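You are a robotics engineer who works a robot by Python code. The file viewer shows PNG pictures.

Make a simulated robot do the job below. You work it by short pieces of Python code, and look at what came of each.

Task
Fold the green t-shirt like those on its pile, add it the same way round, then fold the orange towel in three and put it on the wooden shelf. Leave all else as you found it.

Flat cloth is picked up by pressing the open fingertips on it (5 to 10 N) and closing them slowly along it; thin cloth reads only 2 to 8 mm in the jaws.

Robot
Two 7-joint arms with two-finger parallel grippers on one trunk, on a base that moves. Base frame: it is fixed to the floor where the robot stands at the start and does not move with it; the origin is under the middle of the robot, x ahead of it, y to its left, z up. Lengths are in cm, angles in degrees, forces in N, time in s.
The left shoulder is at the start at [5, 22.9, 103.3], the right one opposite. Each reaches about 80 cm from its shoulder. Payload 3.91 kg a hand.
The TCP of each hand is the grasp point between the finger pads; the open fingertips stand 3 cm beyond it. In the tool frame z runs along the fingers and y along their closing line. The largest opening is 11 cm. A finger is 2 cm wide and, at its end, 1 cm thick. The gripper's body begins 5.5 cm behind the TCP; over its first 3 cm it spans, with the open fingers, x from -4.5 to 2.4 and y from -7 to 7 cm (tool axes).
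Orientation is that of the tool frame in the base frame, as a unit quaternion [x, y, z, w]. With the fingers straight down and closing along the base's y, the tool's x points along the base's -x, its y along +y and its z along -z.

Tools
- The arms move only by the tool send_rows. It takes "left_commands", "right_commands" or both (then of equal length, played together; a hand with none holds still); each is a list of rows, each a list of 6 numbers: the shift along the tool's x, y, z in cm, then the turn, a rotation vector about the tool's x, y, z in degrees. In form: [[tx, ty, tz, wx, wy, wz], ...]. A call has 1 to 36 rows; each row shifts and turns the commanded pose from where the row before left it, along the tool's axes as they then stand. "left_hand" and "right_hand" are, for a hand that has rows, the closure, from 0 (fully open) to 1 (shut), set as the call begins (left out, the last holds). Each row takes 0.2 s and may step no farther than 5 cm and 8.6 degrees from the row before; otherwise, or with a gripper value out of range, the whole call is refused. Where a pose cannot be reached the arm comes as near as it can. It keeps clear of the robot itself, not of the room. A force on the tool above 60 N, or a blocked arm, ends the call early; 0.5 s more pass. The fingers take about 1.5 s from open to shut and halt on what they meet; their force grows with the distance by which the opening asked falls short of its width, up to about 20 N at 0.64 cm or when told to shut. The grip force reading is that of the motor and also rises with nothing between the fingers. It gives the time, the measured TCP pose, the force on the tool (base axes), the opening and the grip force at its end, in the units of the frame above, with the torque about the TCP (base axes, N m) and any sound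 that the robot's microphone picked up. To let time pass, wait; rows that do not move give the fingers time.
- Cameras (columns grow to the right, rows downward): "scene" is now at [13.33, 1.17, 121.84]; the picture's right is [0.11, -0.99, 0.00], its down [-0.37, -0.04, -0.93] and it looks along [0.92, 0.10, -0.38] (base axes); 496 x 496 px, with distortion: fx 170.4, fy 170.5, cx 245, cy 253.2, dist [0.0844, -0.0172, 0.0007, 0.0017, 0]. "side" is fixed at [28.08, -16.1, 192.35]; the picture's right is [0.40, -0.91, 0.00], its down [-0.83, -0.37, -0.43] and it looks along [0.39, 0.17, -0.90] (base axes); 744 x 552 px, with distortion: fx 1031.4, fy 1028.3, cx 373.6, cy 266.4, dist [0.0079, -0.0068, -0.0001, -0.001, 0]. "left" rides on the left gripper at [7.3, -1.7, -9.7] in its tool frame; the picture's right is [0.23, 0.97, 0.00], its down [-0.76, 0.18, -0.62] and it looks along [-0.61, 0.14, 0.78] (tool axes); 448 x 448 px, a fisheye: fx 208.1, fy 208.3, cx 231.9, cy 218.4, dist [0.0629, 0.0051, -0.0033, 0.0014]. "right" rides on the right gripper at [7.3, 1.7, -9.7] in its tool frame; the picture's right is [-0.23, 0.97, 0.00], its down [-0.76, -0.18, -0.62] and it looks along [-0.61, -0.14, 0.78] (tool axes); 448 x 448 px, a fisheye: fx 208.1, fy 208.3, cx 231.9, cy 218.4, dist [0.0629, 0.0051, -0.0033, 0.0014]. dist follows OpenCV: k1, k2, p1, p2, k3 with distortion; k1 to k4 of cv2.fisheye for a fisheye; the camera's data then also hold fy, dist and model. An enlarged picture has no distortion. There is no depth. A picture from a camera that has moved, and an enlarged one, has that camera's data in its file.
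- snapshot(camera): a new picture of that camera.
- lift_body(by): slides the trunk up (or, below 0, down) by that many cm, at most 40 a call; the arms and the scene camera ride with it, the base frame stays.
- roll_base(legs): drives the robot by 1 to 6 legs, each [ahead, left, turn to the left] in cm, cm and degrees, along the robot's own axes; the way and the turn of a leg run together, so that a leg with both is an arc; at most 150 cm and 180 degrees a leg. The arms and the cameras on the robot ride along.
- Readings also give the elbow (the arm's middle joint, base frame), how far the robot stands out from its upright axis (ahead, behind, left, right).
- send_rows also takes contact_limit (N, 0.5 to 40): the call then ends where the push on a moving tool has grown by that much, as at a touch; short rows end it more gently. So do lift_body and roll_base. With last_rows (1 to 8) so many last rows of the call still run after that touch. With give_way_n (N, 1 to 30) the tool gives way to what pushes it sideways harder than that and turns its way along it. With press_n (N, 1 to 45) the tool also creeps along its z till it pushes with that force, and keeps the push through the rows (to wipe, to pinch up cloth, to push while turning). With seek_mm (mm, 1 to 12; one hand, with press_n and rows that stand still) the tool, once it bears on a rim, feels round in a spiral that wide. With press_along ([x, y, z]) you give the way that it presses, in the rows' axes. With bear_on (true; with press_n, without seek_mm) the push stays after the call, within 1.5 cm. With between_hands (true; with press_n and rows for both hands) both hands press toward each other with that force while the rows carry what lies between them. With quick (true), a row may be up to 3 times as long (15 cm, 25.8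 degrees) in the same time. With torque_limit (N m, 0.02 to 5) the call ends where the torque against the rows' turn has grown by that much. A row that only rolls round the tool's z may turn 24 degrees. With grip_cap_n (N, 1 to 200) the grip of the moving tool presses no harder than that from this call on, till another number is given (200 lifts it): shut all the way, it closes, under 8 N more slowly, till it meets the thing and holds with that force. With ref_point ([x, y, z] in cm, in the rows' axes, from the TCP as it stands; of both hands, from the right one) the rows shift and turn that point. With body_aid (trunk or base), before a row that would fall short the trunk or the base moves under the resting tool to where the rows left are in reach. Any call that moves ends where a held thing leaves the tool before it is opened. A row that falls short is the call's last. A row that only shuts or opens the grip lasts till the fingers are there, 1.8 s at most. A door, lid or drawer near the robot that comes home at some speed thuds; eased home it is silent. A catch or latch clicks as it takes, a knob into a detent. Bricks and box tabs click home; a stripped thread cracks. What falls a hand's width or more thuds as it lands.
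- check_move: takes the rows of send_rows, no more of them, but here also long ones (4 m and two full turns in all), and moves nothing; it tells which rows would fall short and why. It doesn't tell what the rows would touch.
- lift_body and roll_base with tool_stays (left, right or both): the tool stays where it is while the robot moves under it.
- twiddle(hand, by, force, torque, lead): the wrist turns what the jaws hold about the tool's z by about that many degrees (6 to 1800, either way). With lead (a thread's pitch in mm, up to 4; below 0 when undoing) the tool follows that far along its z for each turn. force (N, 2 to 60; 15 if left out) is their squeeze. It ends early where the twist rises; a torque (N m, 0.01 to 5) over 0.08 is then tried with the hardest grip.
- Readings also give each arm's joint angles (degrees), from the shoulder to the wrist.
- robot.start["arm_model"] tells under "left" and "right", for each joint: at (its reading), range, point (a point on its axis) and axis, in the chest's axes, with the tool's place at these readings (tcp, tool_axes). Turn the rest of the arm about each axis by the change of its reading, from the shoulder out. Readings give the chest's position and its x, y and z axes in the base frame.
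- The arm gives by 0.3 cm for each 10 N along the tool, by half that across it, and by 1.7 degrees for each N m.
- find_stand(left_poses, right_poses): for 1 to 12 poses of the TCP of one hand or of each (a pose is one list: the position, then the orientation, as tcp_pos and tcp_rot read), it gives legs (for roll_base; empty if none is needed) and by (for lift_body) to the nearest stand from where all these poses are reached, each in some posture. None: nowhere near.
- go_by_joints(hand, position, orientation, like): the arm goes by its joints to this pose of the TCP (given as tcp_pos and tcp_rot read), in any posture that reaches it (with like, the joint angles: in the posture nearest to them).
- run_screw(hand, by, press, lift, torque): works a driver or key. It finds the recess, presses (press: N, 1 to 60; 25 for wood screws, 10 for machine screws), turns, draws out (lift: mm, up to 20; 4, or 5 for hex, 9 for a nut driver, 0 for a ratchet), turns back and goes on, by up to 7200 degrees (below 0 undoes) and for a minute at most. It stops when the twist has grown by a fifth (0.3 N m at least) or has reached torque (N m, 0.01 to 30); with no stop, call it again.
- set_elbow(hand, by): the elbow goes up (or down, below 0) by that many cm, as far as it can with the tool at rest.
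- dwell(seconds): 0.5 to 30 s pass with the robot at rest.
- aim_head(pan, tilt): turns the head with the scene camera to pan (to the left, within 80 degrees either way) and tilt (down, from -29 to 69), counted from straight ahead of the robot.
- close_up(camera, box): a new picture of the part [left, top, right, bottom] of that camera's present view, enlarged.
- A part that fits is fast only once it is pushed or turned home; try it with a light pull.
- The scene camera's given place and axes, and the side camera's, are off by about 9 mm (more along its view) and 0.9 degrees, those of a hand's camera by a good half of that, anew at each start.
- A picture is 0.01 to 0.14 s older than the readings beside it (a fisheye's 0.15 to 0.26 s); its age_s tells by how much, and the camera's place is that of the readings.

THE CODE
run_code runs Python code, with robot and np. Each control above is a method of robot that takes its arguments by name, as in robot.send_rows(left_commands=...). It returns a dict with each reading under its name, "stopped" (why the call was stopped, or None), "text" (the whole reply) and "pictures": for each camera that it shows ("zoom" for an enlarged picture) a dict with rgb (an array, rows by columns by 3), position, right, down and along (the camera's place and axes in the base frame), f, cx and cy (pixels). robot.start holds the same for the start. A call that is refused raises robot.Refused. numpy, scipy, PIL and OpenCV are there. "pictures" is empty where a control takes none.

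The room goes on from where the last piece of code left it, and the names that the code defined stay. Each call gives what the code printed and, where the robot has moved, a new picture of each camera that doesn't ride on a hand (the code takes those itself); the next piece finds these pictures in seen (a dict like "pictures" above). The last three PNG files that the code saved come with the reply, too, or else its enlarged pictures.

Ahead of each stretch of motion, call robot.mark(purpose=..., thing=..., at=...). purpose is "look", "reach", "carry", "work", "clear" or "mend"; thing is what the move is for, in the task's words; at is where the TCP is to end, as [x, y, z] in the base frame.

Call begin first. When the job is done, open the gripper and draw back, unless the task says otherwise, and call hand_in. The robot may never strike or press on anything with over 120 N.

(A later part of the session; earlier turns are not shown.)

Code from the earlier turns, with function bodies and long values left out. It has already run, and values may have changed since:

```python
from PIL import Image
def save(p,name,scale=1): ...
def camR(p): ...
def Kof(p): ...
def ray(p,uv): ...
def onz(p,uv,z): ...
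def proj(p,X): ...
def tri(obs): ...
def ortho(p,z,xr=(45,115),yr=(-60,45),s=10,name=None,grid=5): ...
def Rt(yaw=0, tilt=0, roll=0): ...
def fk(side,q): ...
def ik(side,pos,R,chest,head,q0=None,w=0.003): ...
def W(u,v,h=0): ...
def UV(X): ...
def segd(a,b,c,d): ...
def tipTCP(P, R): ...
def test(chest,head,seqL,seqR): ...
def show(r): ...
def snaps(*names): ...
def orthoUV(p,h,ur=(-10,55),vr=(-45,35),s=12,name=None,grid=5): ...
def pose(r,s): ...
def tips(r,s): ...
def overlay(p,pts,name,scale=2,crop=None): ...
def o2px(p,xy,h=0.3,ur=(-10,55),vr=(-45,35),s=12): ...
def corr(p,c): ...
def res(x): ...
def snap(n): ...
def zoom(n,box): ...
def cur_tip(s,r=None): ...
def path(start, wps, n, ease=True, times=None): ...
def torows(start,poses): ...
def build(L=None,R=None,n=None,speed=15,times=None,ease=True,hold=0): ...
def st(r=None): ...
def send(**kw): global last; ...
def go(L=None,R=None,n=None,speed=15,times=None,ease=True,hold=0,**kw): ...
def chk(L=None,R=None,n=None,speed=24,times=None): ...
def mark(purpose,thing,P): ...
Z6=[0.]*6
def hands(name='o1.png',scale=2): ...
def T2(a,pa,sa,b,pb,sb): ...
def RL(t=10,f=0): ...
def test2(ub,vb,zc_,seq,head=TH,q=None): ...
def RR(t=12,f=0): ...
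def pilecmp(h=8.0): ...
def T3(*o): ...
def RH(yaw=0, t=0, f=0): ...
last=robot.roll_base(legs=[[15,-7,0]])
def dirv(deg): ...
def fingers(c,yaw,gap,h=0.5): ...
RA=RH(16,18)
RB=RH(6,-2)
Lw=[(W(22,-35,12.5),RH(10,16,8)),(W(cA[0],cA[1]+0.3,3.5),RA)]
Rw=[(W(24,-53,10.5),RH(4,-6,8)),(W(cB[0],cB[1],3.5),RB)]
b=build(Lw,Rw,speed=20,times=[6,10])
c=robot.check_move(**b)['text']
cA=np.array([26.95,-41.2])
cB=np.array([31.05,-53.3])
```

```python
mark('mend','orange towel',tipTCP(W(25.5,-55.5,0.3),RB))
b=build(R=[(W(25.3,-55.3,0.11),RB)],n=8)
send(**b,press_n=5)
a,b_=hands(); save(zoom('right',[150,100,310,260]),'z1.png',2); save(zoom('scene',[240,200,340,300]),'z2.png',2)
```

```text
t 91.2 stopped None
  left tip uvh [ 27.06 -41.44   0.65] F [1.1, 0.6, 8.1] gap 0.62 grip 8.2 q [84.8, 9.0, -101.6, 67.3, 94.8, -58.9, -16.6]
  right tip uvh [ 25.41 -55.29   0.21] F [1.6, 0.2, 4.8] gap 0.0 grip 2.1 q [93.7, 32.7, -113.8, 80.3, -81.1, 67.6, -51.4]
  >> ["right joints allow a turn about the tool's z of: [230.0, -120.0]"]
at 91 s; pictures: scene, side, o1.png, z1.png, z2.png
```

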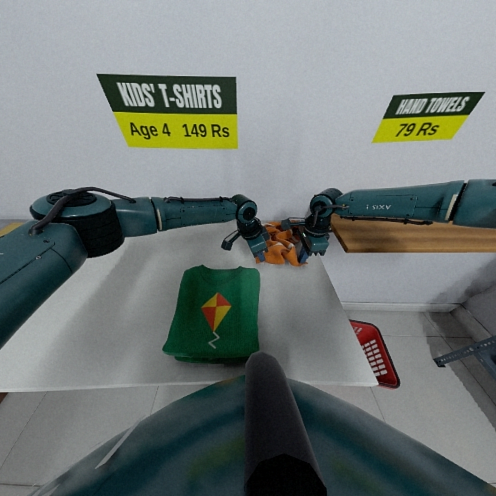

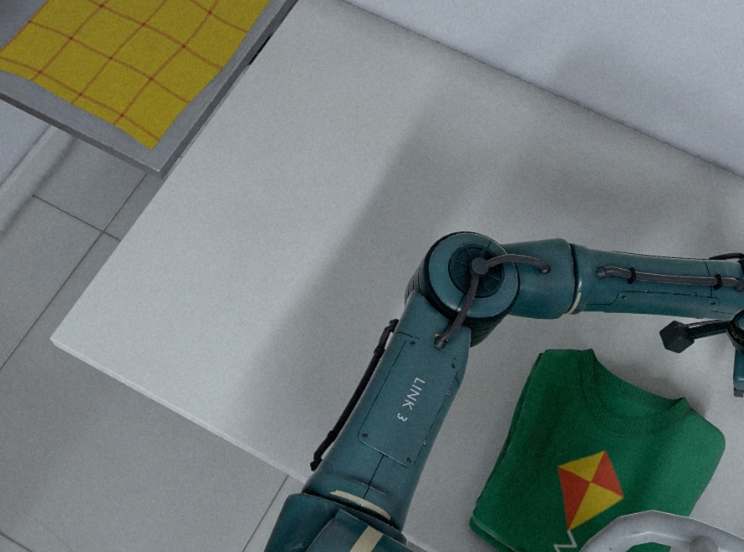

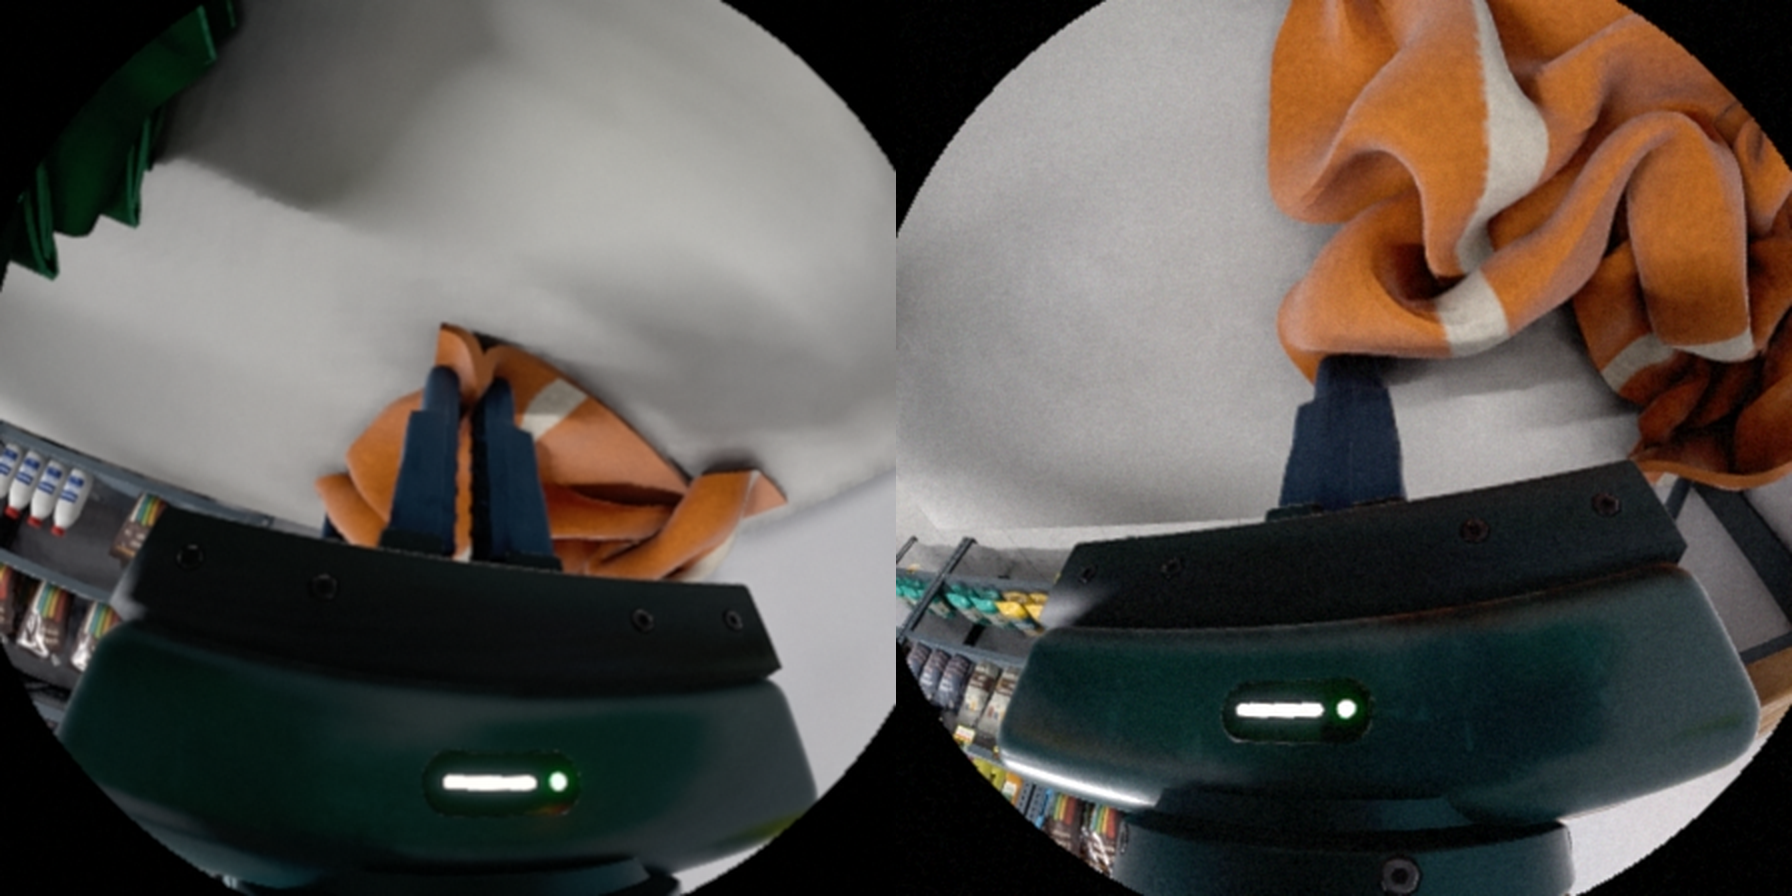

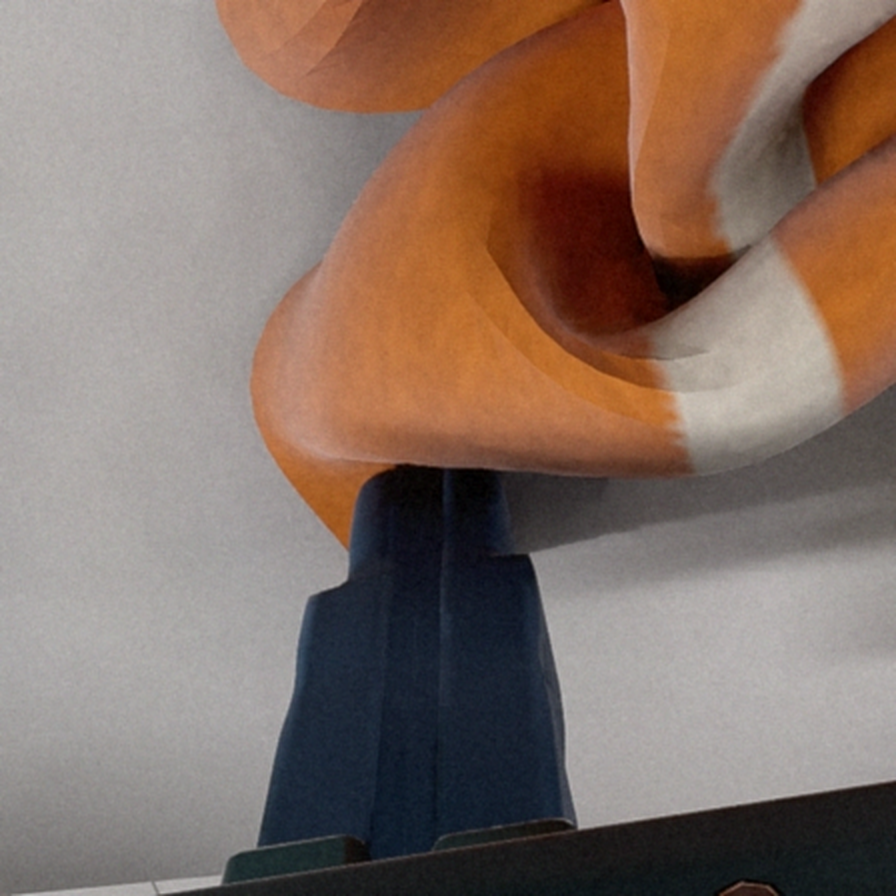

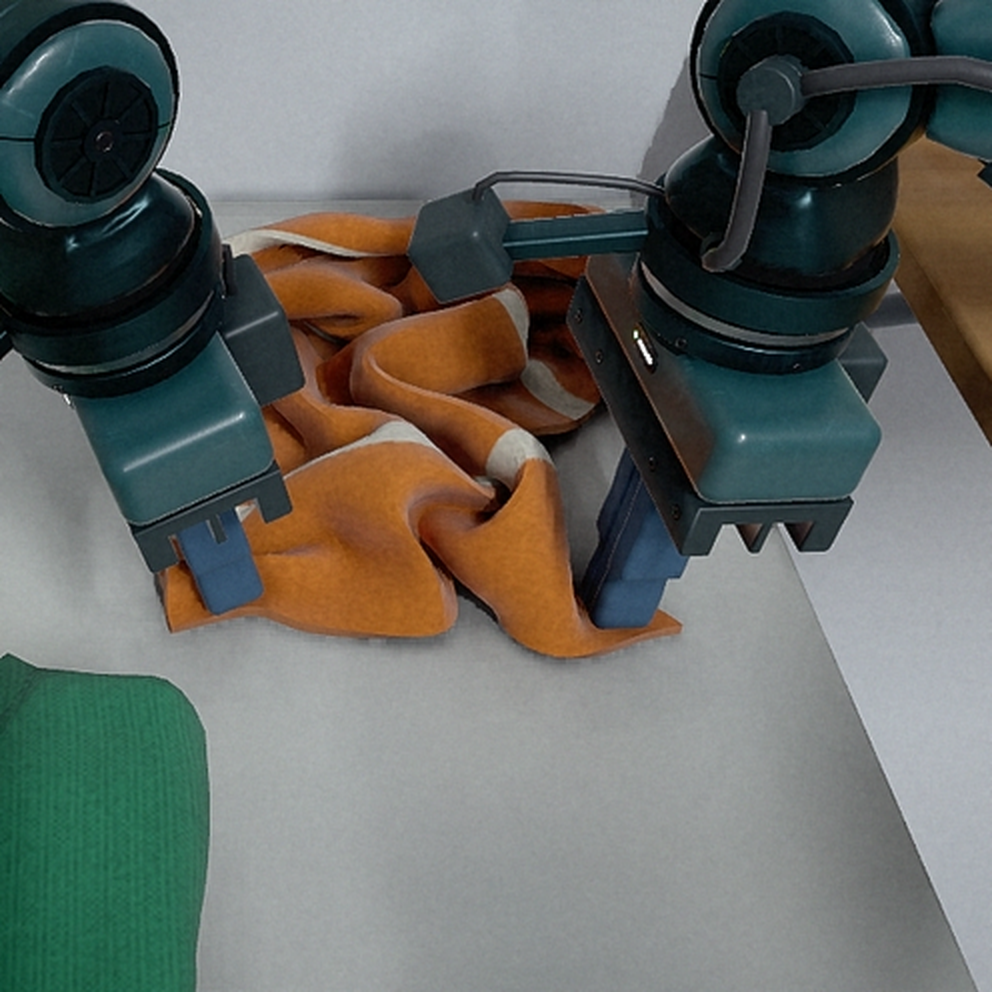

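```python
mark('work','orange towel',tipTCP(W(27.5,-31.5,1.8),RH(5,14)))
go(L=[(W(27.3,-38,1.7),RH(12,16)),(W(27.5,-31.5,1.8),RH(5,14))],speed=9,left_hand=1,grip_cap_n=200)
a,b_=hands(); save(zoom('right',[130,60,330,260]),'z1.png',2); save(zoom('scene',[215,185,335,305]),'z2.png',2)
```

```text
t 93.1 stopped None
  left tip uvh [ 27.42 -31.47   1.34] F [0.2, -1.1, -0.1] gap 0.45 grip 20.0 q [85.8, 20.8, -100.4, 71.3, 99.0, -66.2, -36.2]
  right tip uvh [ 25.43 -55.29   0.2 ] F [0.8, 0.9, 5.3] gap 0.0 grip 2.1 q [93.7, 32.7, -113.8, 80.3, -81.0, 67.7, -51.4]
  >> ["left joints allow a turn about the tool's z of: [130.0, -210.0]"]
at 93 s; pictures: scene, side, o1.png, z1.png, z2.png
```

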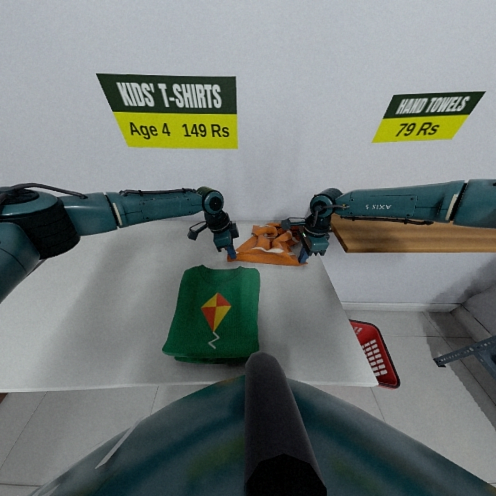

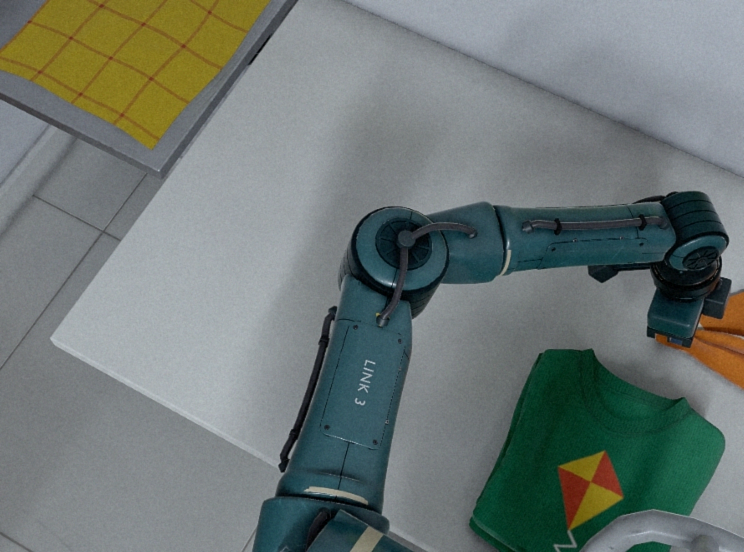

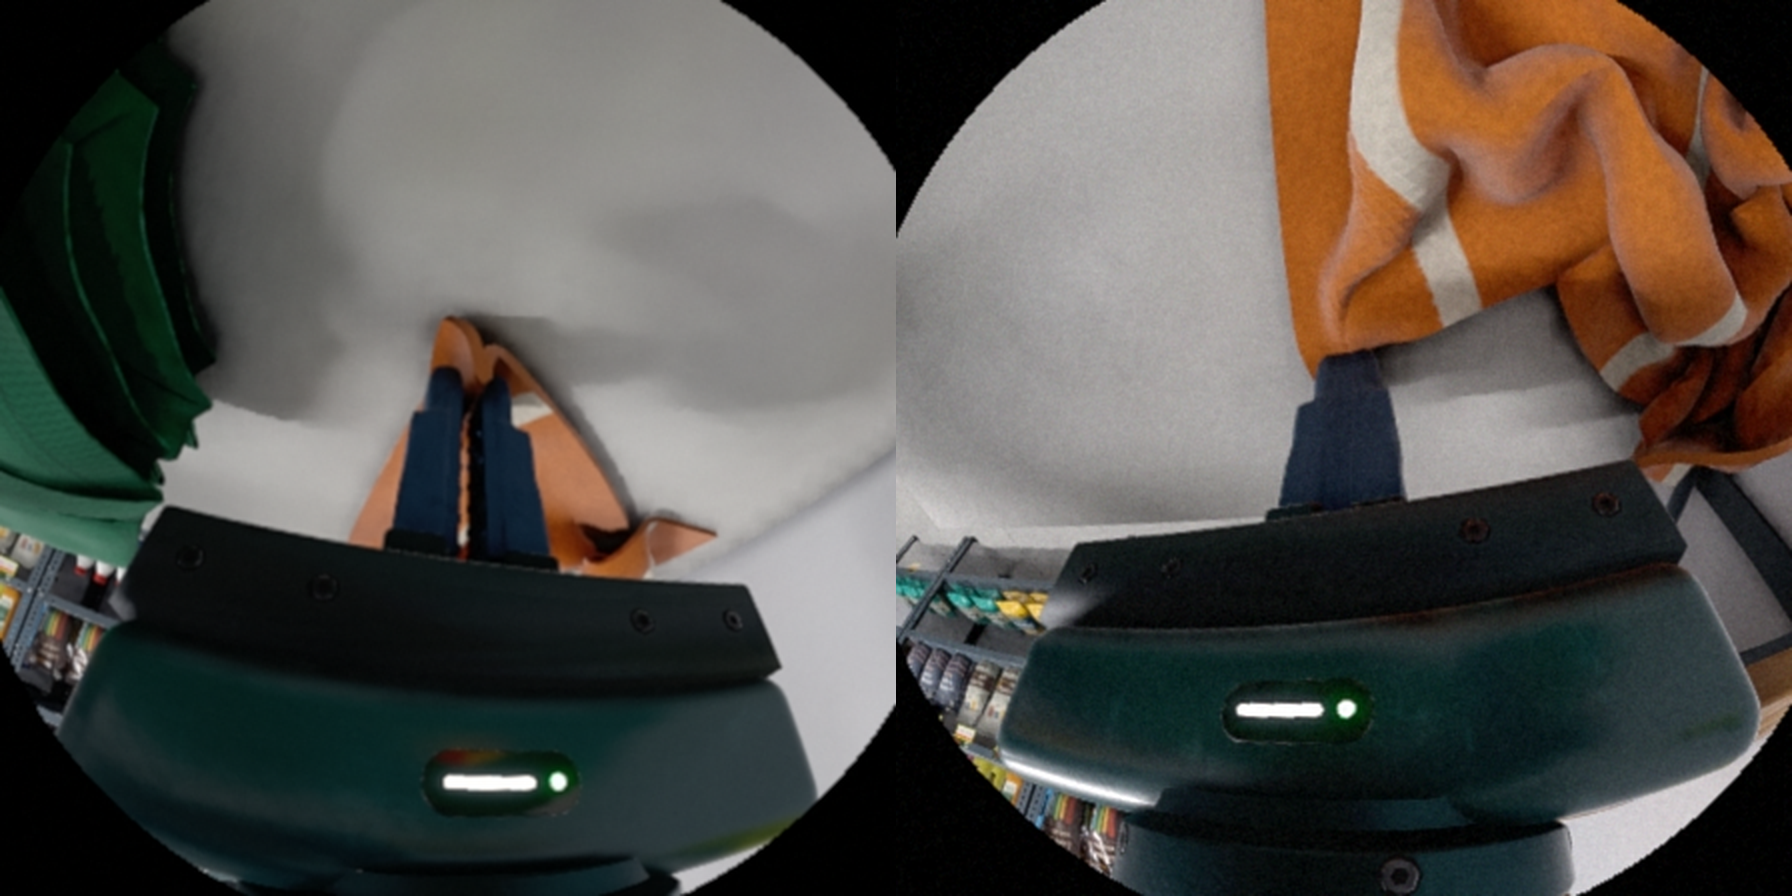

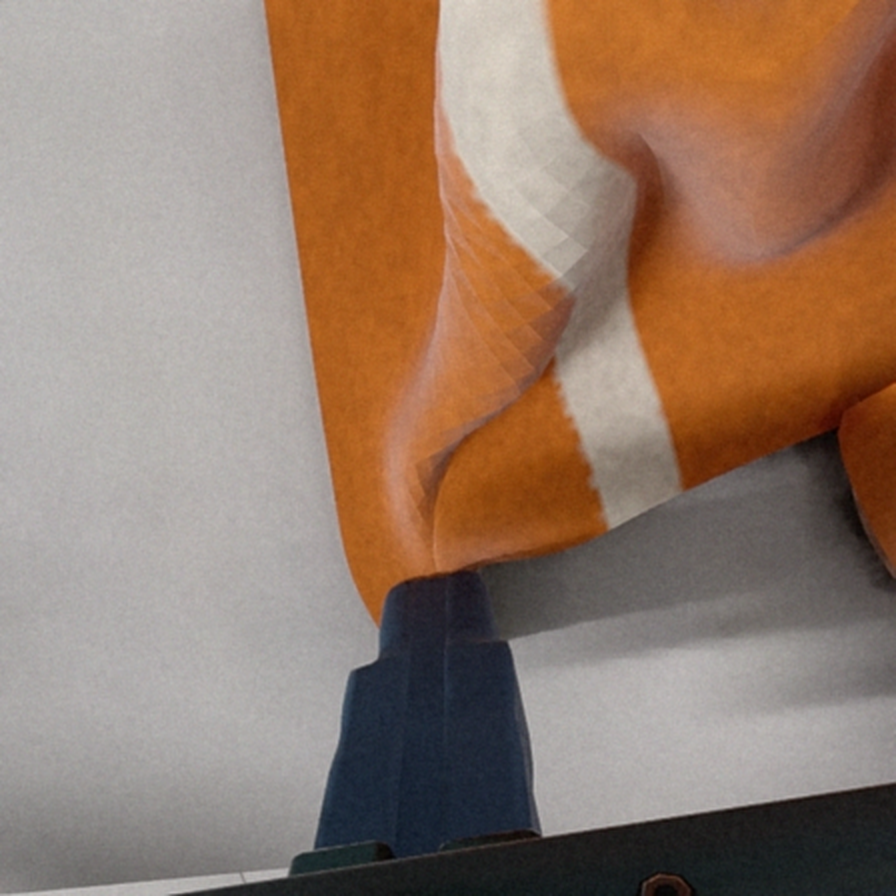

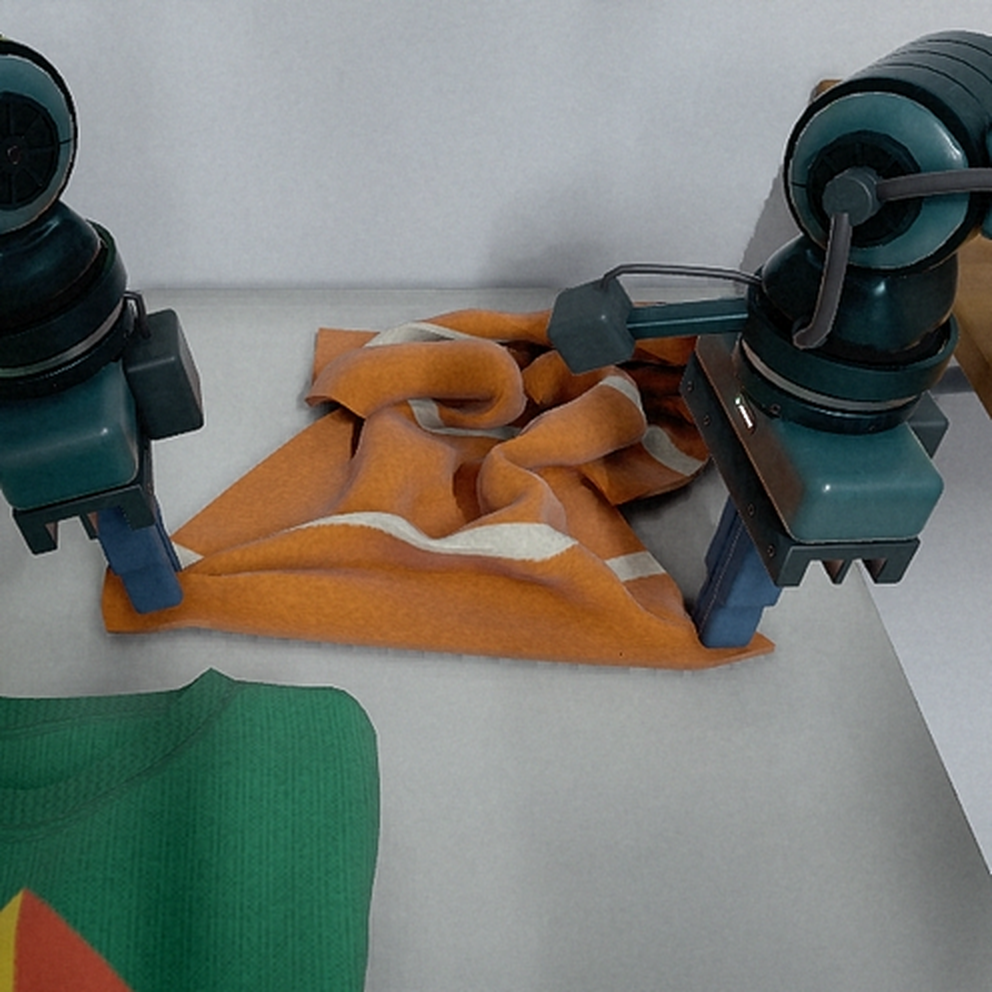

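```python
mark('mend','orange towel',tipTCP(W(27,-53.5,3.2),RB))
RB=RH(12,-4)
go(R=[(W(25.6,-55.2,1.8),RH(8,-3)),(W(26.8,-53.8,3.4),RB)],n=5,right_hand=0.62)
b_=snap('right'); zq=zoom('right',[140,80,320,260]); zs=zoom('scene',[255,225,335,285]); save(zq,'z1.png',2); save(zs,'z2.png',2)
ims=[orthoUV(p,0.4,ur=(18,38),vr=(-62,-42),s=35,grid=2) for p in (zq,zs)]
I=Image.new('RGB',(1400,700)); [I.paste(m,(700*i,0)) for i,m in enumerate(ims)]; I.save('o1.png')
```

```text
t 94.4 stopped None
  left tip uvh [ 27.49 -31.4    1.32] F [0.6, -0.3, 0.4] gap 0.45 grip 19.8 q [85.9, 20.7, -100.4, 71.1, 99.0, -66.4, -36.5]
  right tip uvh [ 26.62 -53.84   3.12] F [0.2, -0.1, 0.1] gap 4.2 grip 0.0 q [94.9, 30.9, -110.6, 76.8, -77.7, 71.5, -59.5]
  >> ["right joints allow a turn about the tool's z of: [240.0, -110.0]"]
at 94 s; pictures: scene, side, z1.png, z2.png, o1.png
```

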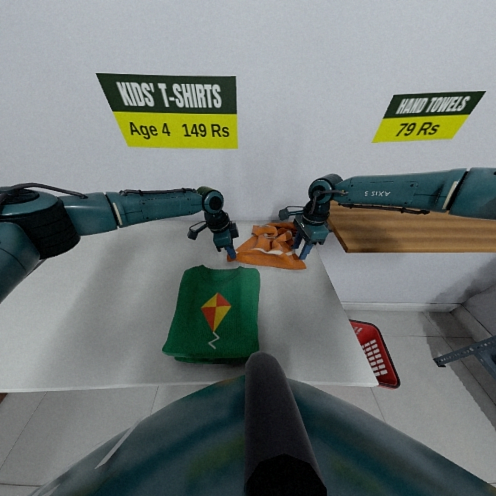

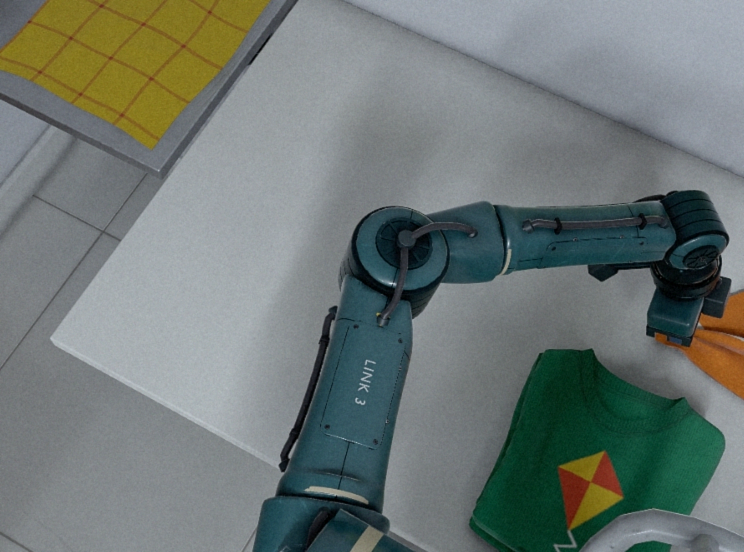

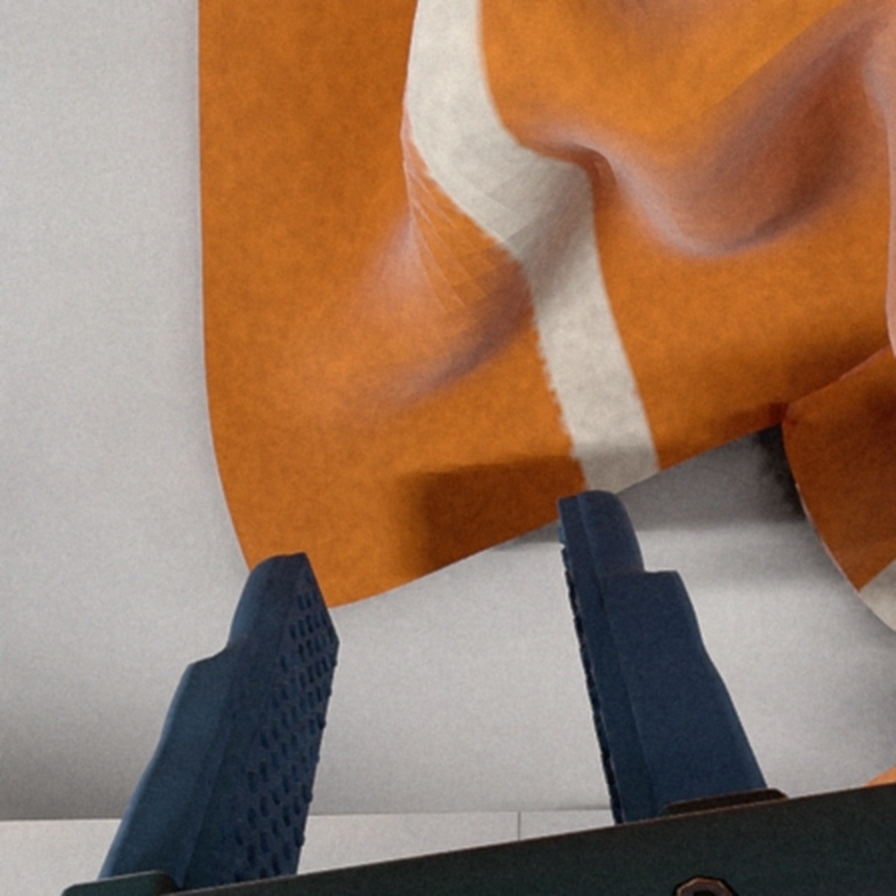

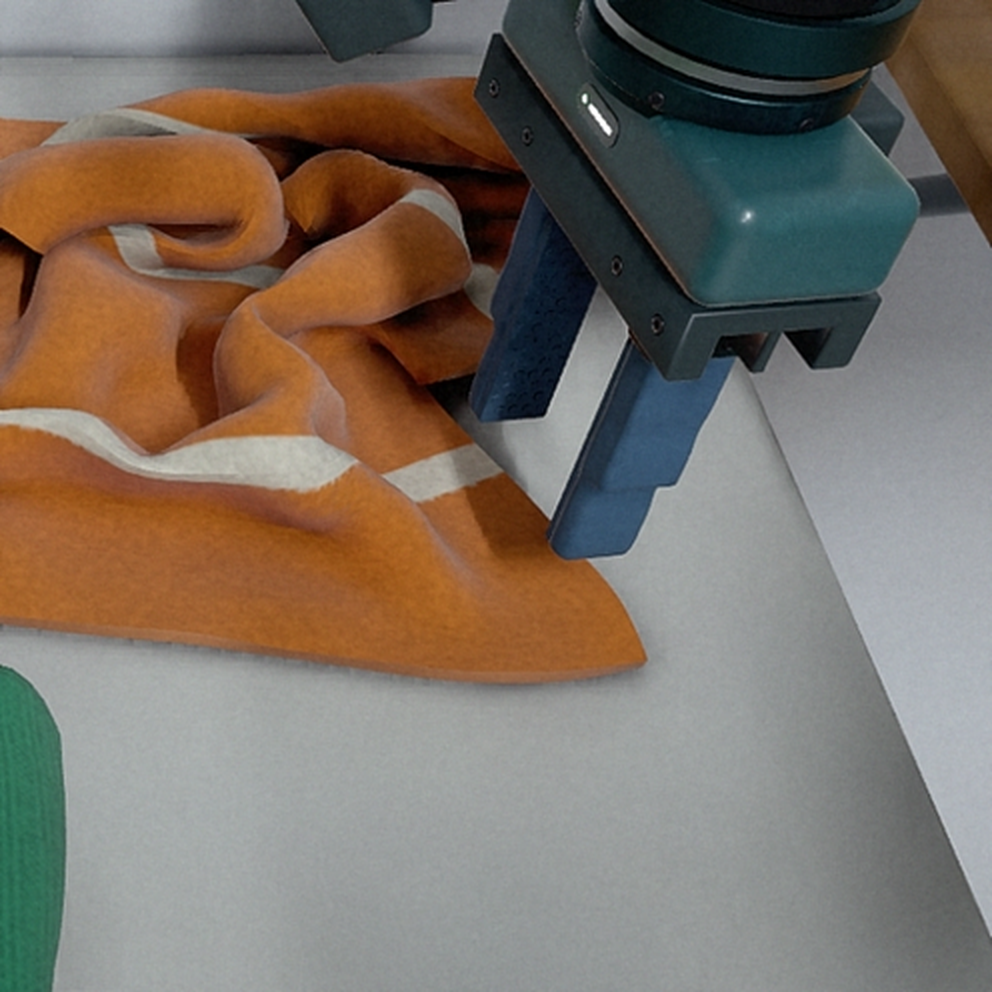

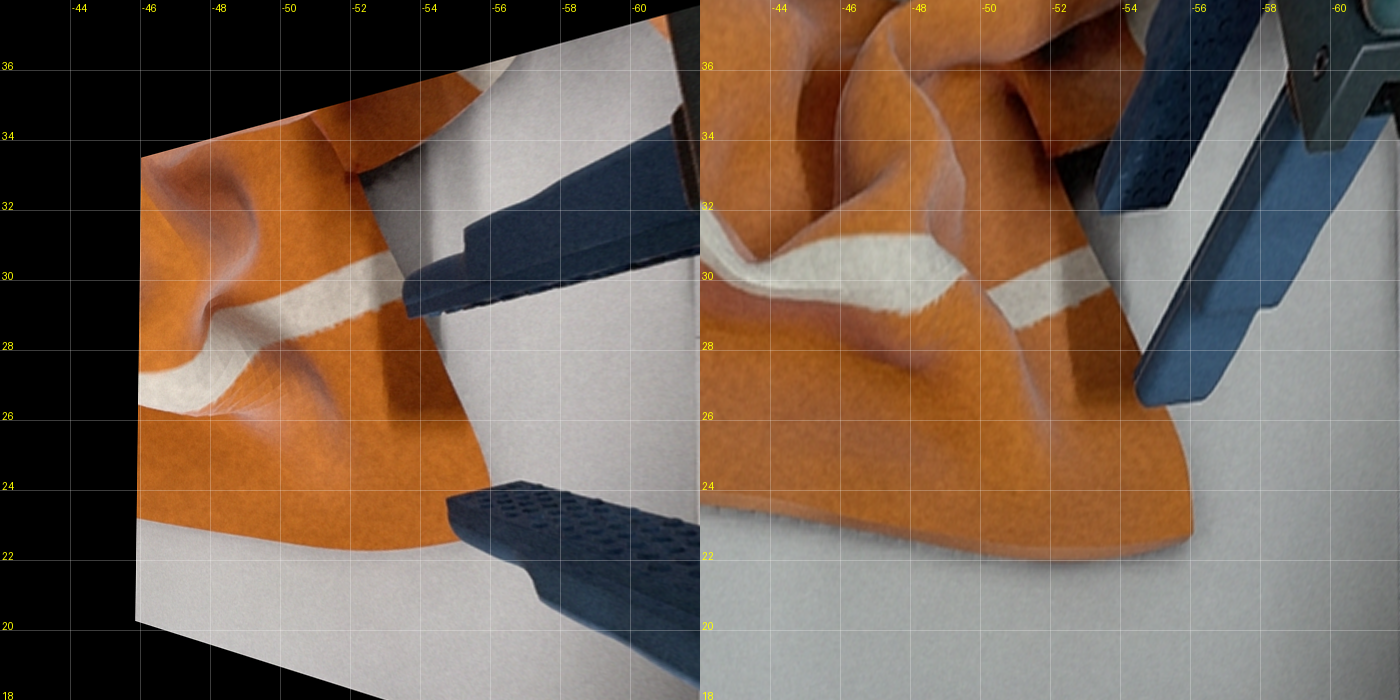

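```python
RB=RH(14,-2); cB=np.array([25.6,-53.4])
mark('reach','orange towel',tipTCP(W(*cB,0.3),RB))
go(R=[(W(*cB,0.35),RB)],n=6,contact_limit=5)
send(right_commands=[Z6]*3,press_n=8)
send(right_commands=[Z6]*6,press_n=8,right_hand=1,grip_cap_n=7)
save(zoom('right',[160,120,290,250]),'z1.png',2); save(zoom('scene',[215,185,335,305]),'z2.png',2)
```

```text
t 96.2 stopped None
  left tip uvh [ 27.48 -31.41   1.32] F [0.7, -0.1, 0.3] gap 0.45 grip 19.7 q [85.8, 20.7, -100.4, 71.1, 99.0, -66.4, -36.5]
  right tip uvh [ 25.64 -53.43   0.34] F [0.5, -0.1, 1.5] gap 4.2 grip 0.1 q [92.9, 29.9, -112.4, 78.7, -81.2, 69.1, -58.1]
  >> ["right joints allow a turn about the tool's z of: [240.0, -110.0]"]
t 97.0 stopped None
  left tip uvh [ 27.44 -31.42   1.34] F [0.6, -0.1, 0.3] gap 0.45 grip 20.5 q [85.8, 20.7, -100.4, 71.1, 99.0, -66.4, -36.5]
  right tip uvh [ 25.66 -53.42   0.19] F [-0.4, -0.8, 6.5] gap 4.2 grip 0.1 q [92.7, 29.8, -112.4, 78.4, -81.2, 69.0, -58.1]
  >> ["right joints allow a turn about the tool's z of: [240.0, -110.0]"]
t 101.8 stopped None
  left tip uvh [ 27.43 -31.4    1.36] F [0.7, -0.1, 0.2] gap 0.45 grip 20.9 q [85.8, 20.7, -100.4, 71.1, 99.0, -66.4, -36.5]
  right tip uvh [ 25.67 -53.34   0.26] F [-0.8, 0.6, 7.8] gap 0.56 grip 8.7 q [92.6, 29.9, -112.1, 78.4, -81.3, 69.1, -58.4]
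  >> ["right joints allow a turn about the tool's z of: [240.0, -110.0]"]
at 102 s; pictures: scene, side, z1.png, z2.png
```

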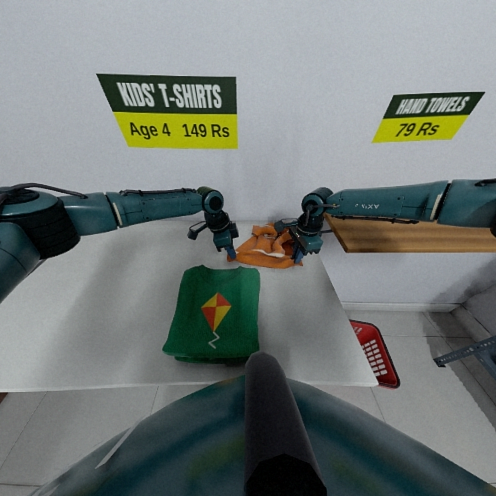

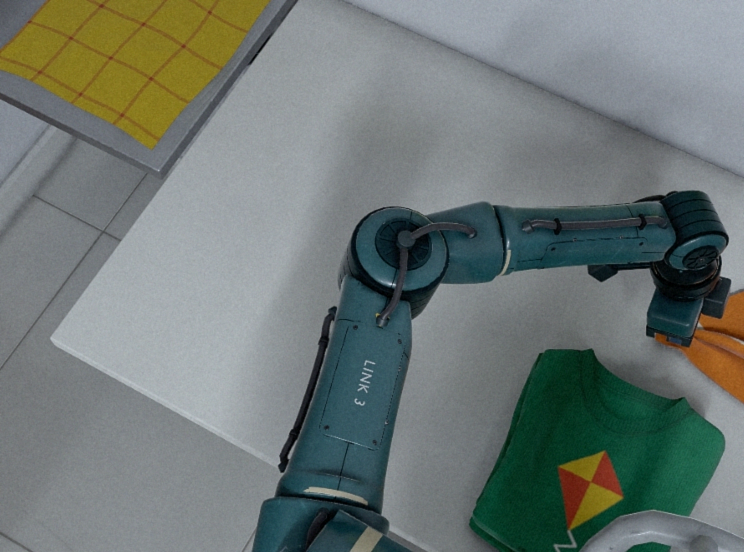

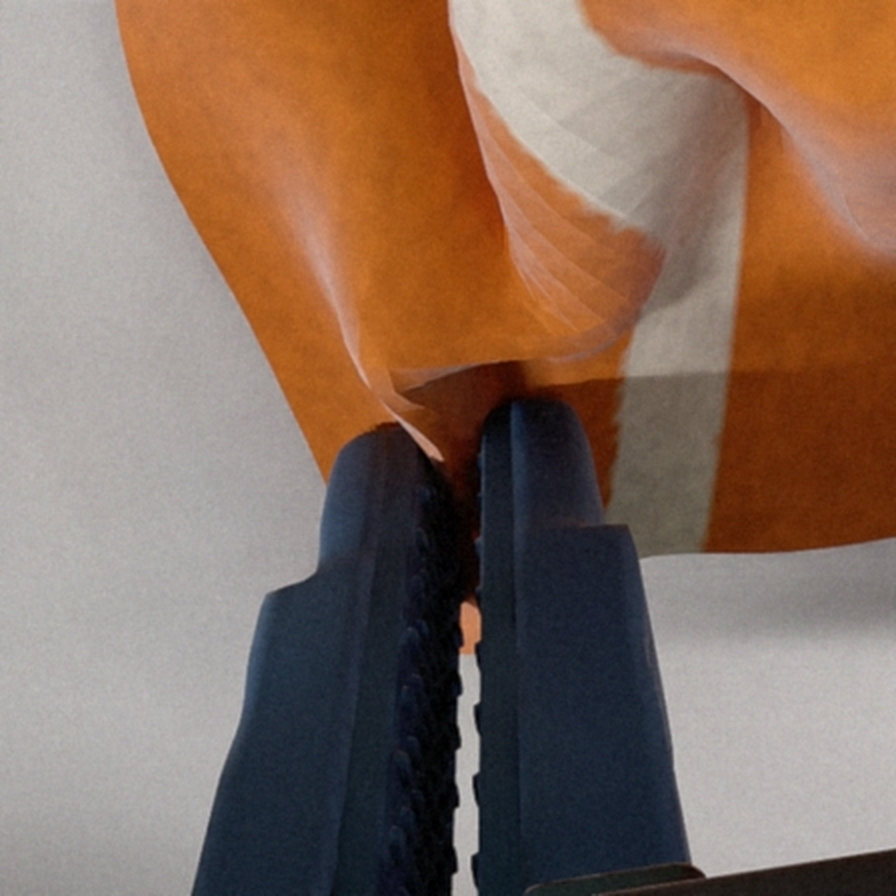

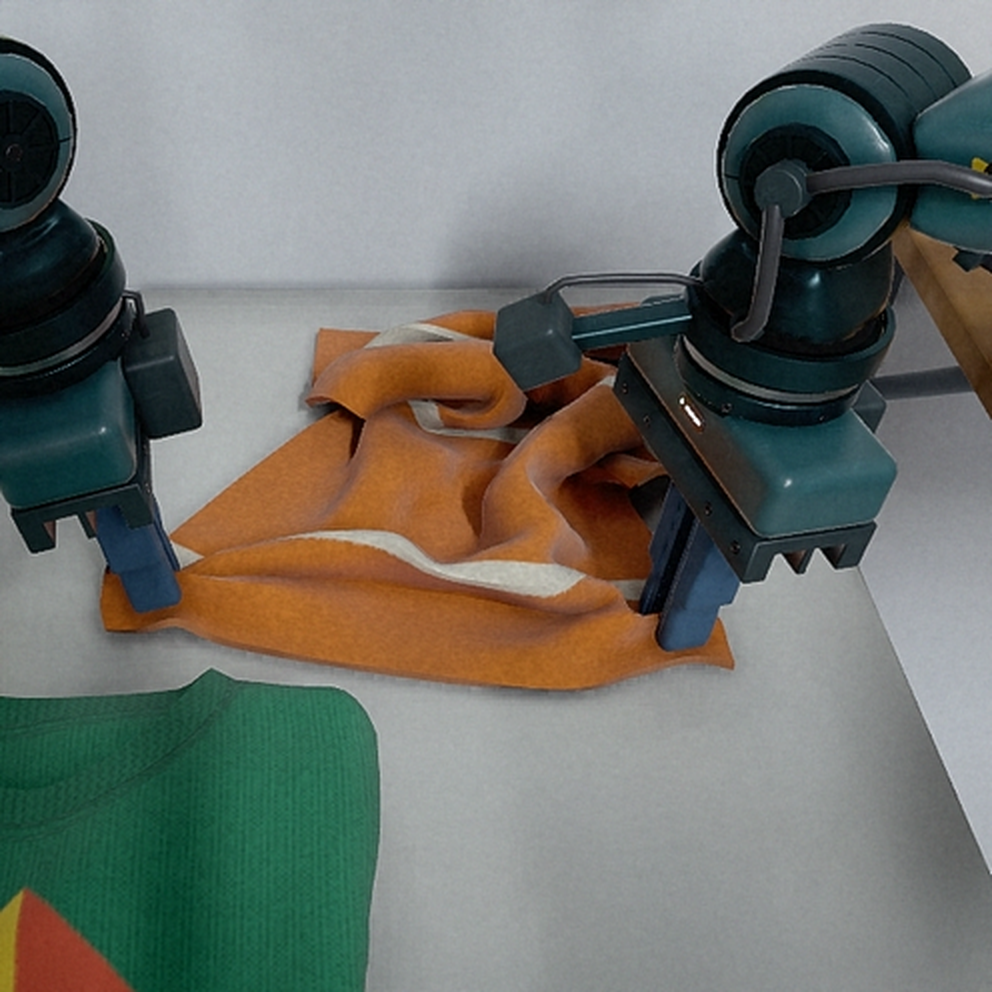

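```python
mark('work','orange towel',tipTCP(W(34,-24.2,52),RH(0,14,35)))
Lw=[(W(29,-29.5,9),RH(2,14,4)),(W(34,-24.2,35),RH(0,14,35))]; Rw=[(W(28.5,-53,9),RH(8,-3,4)),(W(34,-48.4,34.6),RH(3,-6,35))]
b=build(Lw,Rw,speed=15); c=robot.check_move(**b)['text']; print(c)
if 'every row' in c:
    send(**b,left_hand=1,right_hand=1,grip_cap_n=200)
    a,b_=hands(); save(zoom('scene',[150,70,350,270]),'z2.png',2); print(last['trunk travel left (down, up)'])
```

```text
every row is in reach
t 105.0 stopped None
  left tip uvh [ 33.97 -24.4   35.03] F [0.5, -2.4, -0.4] gap 0.42 grip 20.0 q [115.2, 33.1, -89.8, 80.3, 92.3, -73.8, -44.0]
  right tip uvh [ 34.   -48.2   34.19] F [0.9, 3.1, -0.4] gap 0.45 grip 19.8 q [120.7, 28.4, -99.2, 79.2, -86.4, 72.9, -42.8]
  >> ["left joints allow a turn about the tool's z of: [120.0, -210.0]", "right joints allow a turn about the tool's z of: [210.0, -120.0]"]
[-35.4, 14.9]
at 106 s; pictures: scene, side, o1.png, z2.png
```

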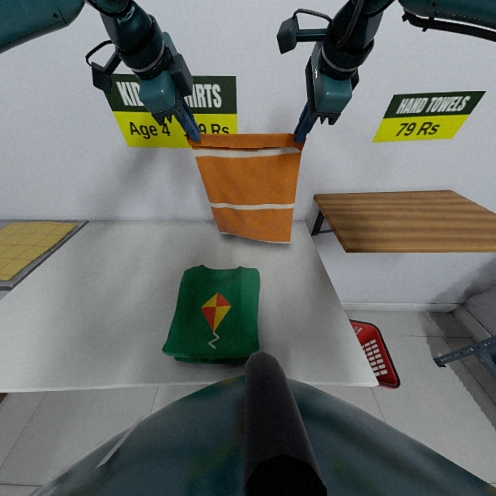

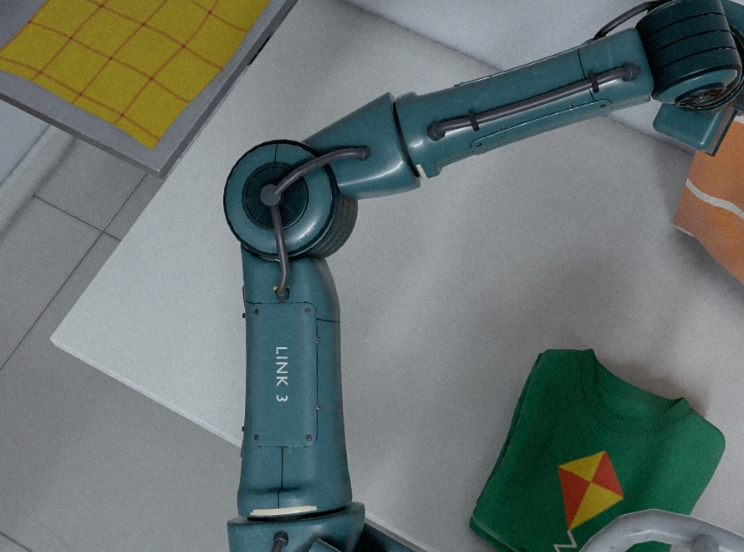

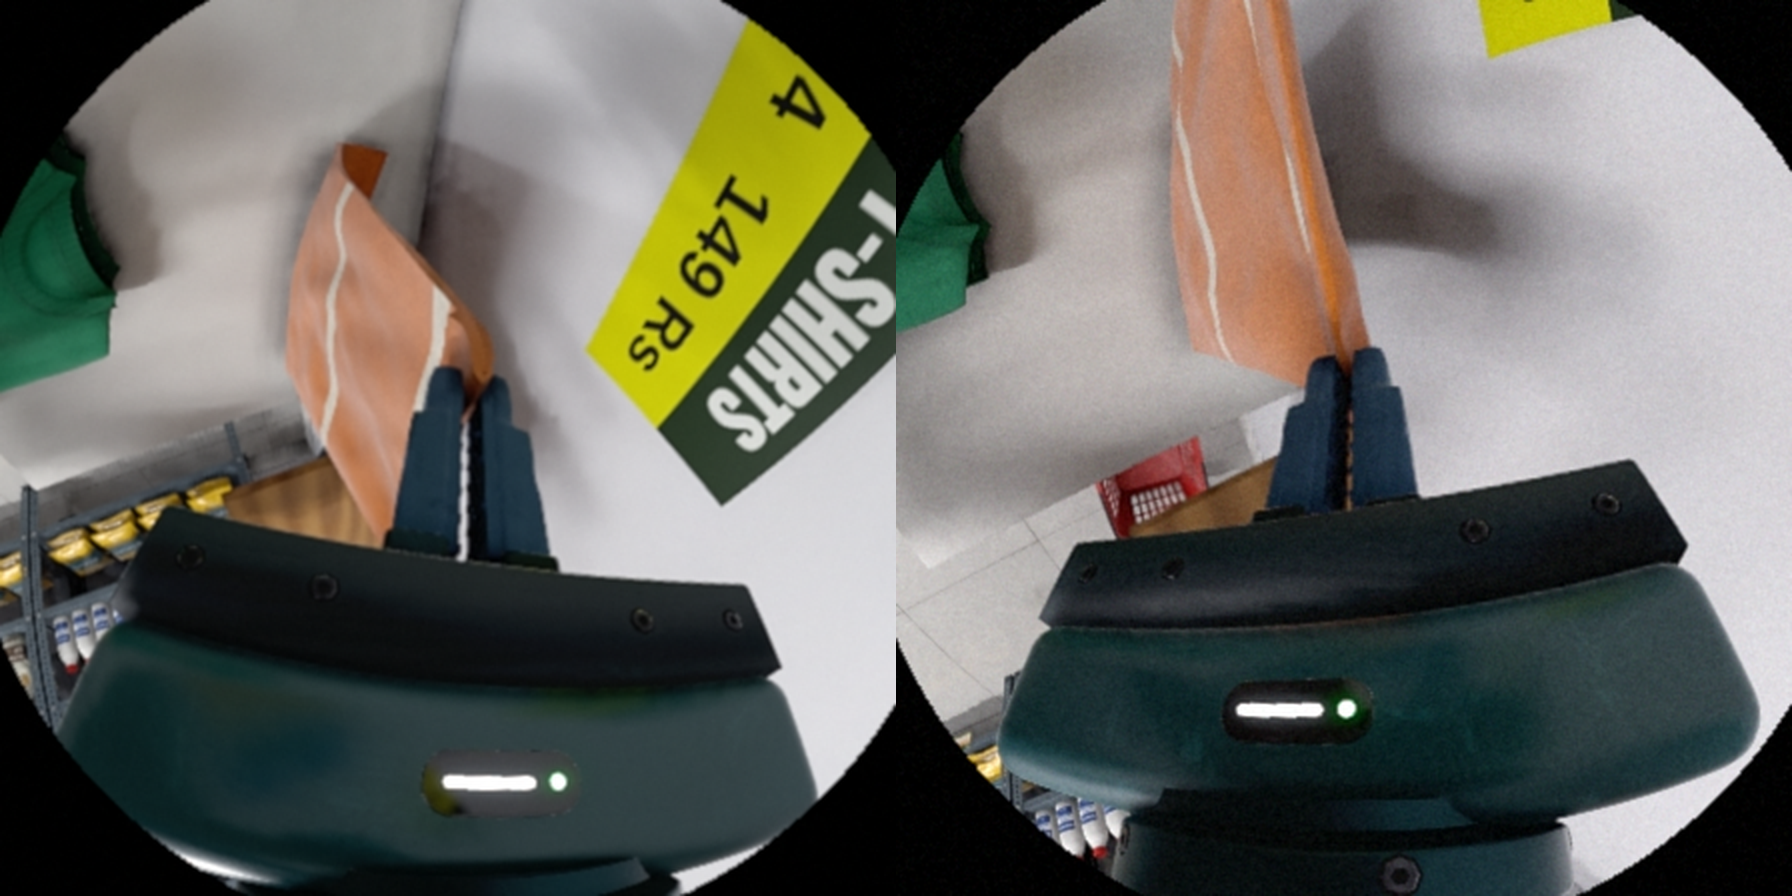

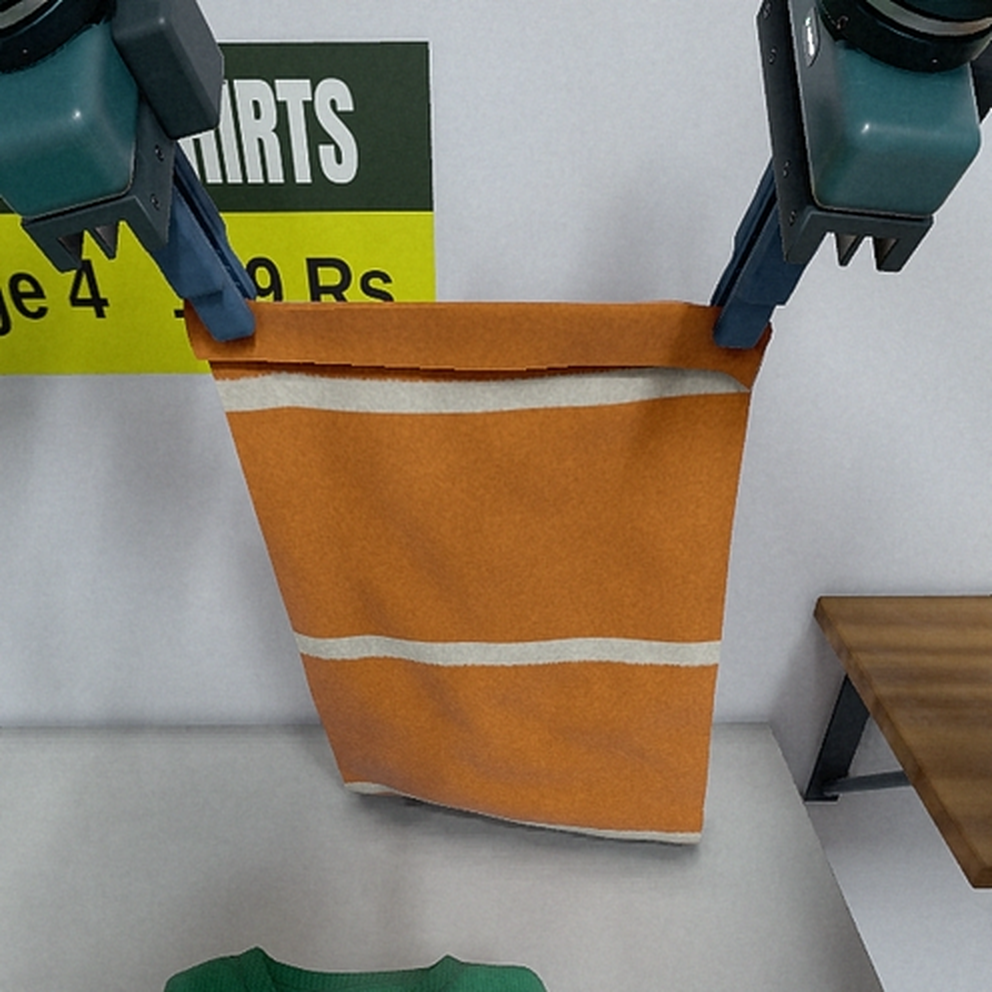

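```python
mark('carry','orange towel',tipTCP(W(37,17,44),RH(0,14,35)))
go(L=[(W(37,-24.5,35.3),RH(0,14,35))],R=[(W(37,-48.0,34.9),RH(3,-6,35))],speed=10)
last=robot.lift_body(by=9); st()
zs=zoom('scene',[150,100,350,300]); save(zs,'z2.png',2); a,b_=hands()
```

```text
t 107.5 stopped None
  left tip uvh [ 37.11 -24.43  35.19] F [0.6, -1.5, -0.7] gap 0.42 grip 19.6 q [113.5, 28.9, -89.1, 70.9, 92.3, -73.3, -49.3]
  right tip uvh [ 37.06 -48.1   34.89] F [0.5, 2.3, -0.4] gap 0.45 grip 19.8 q [118.7, 24.2, -98.1, 68.8, -85.1, 72.7, -49.4]
  >> ["left joints allow a turn about the tool's z of: [120.0, -220.0]", "right joints allow a turn about the tool's z of: [220.0, -120.0]"]
t 109.2 stopped None
  left tip uvh [ 37.07 -24.49  44.16] F [0.6, -1.4, -0.6] gap 0.42 grip 20.3 q [114.0, 29.0, -90.1, 71.2, 93.0, -72.6, -49.2]
  right tip uvh [ 37.04 -48.1   43.74] F [0.8, 2.5, -0.4] gap 0.45 grip 19.2 q [119.3, 24.3, -99.5, 69.3, -84.2, 71.8, -49.2]
at 110 s; pictures: scene, side, z2.png, o1.png
```

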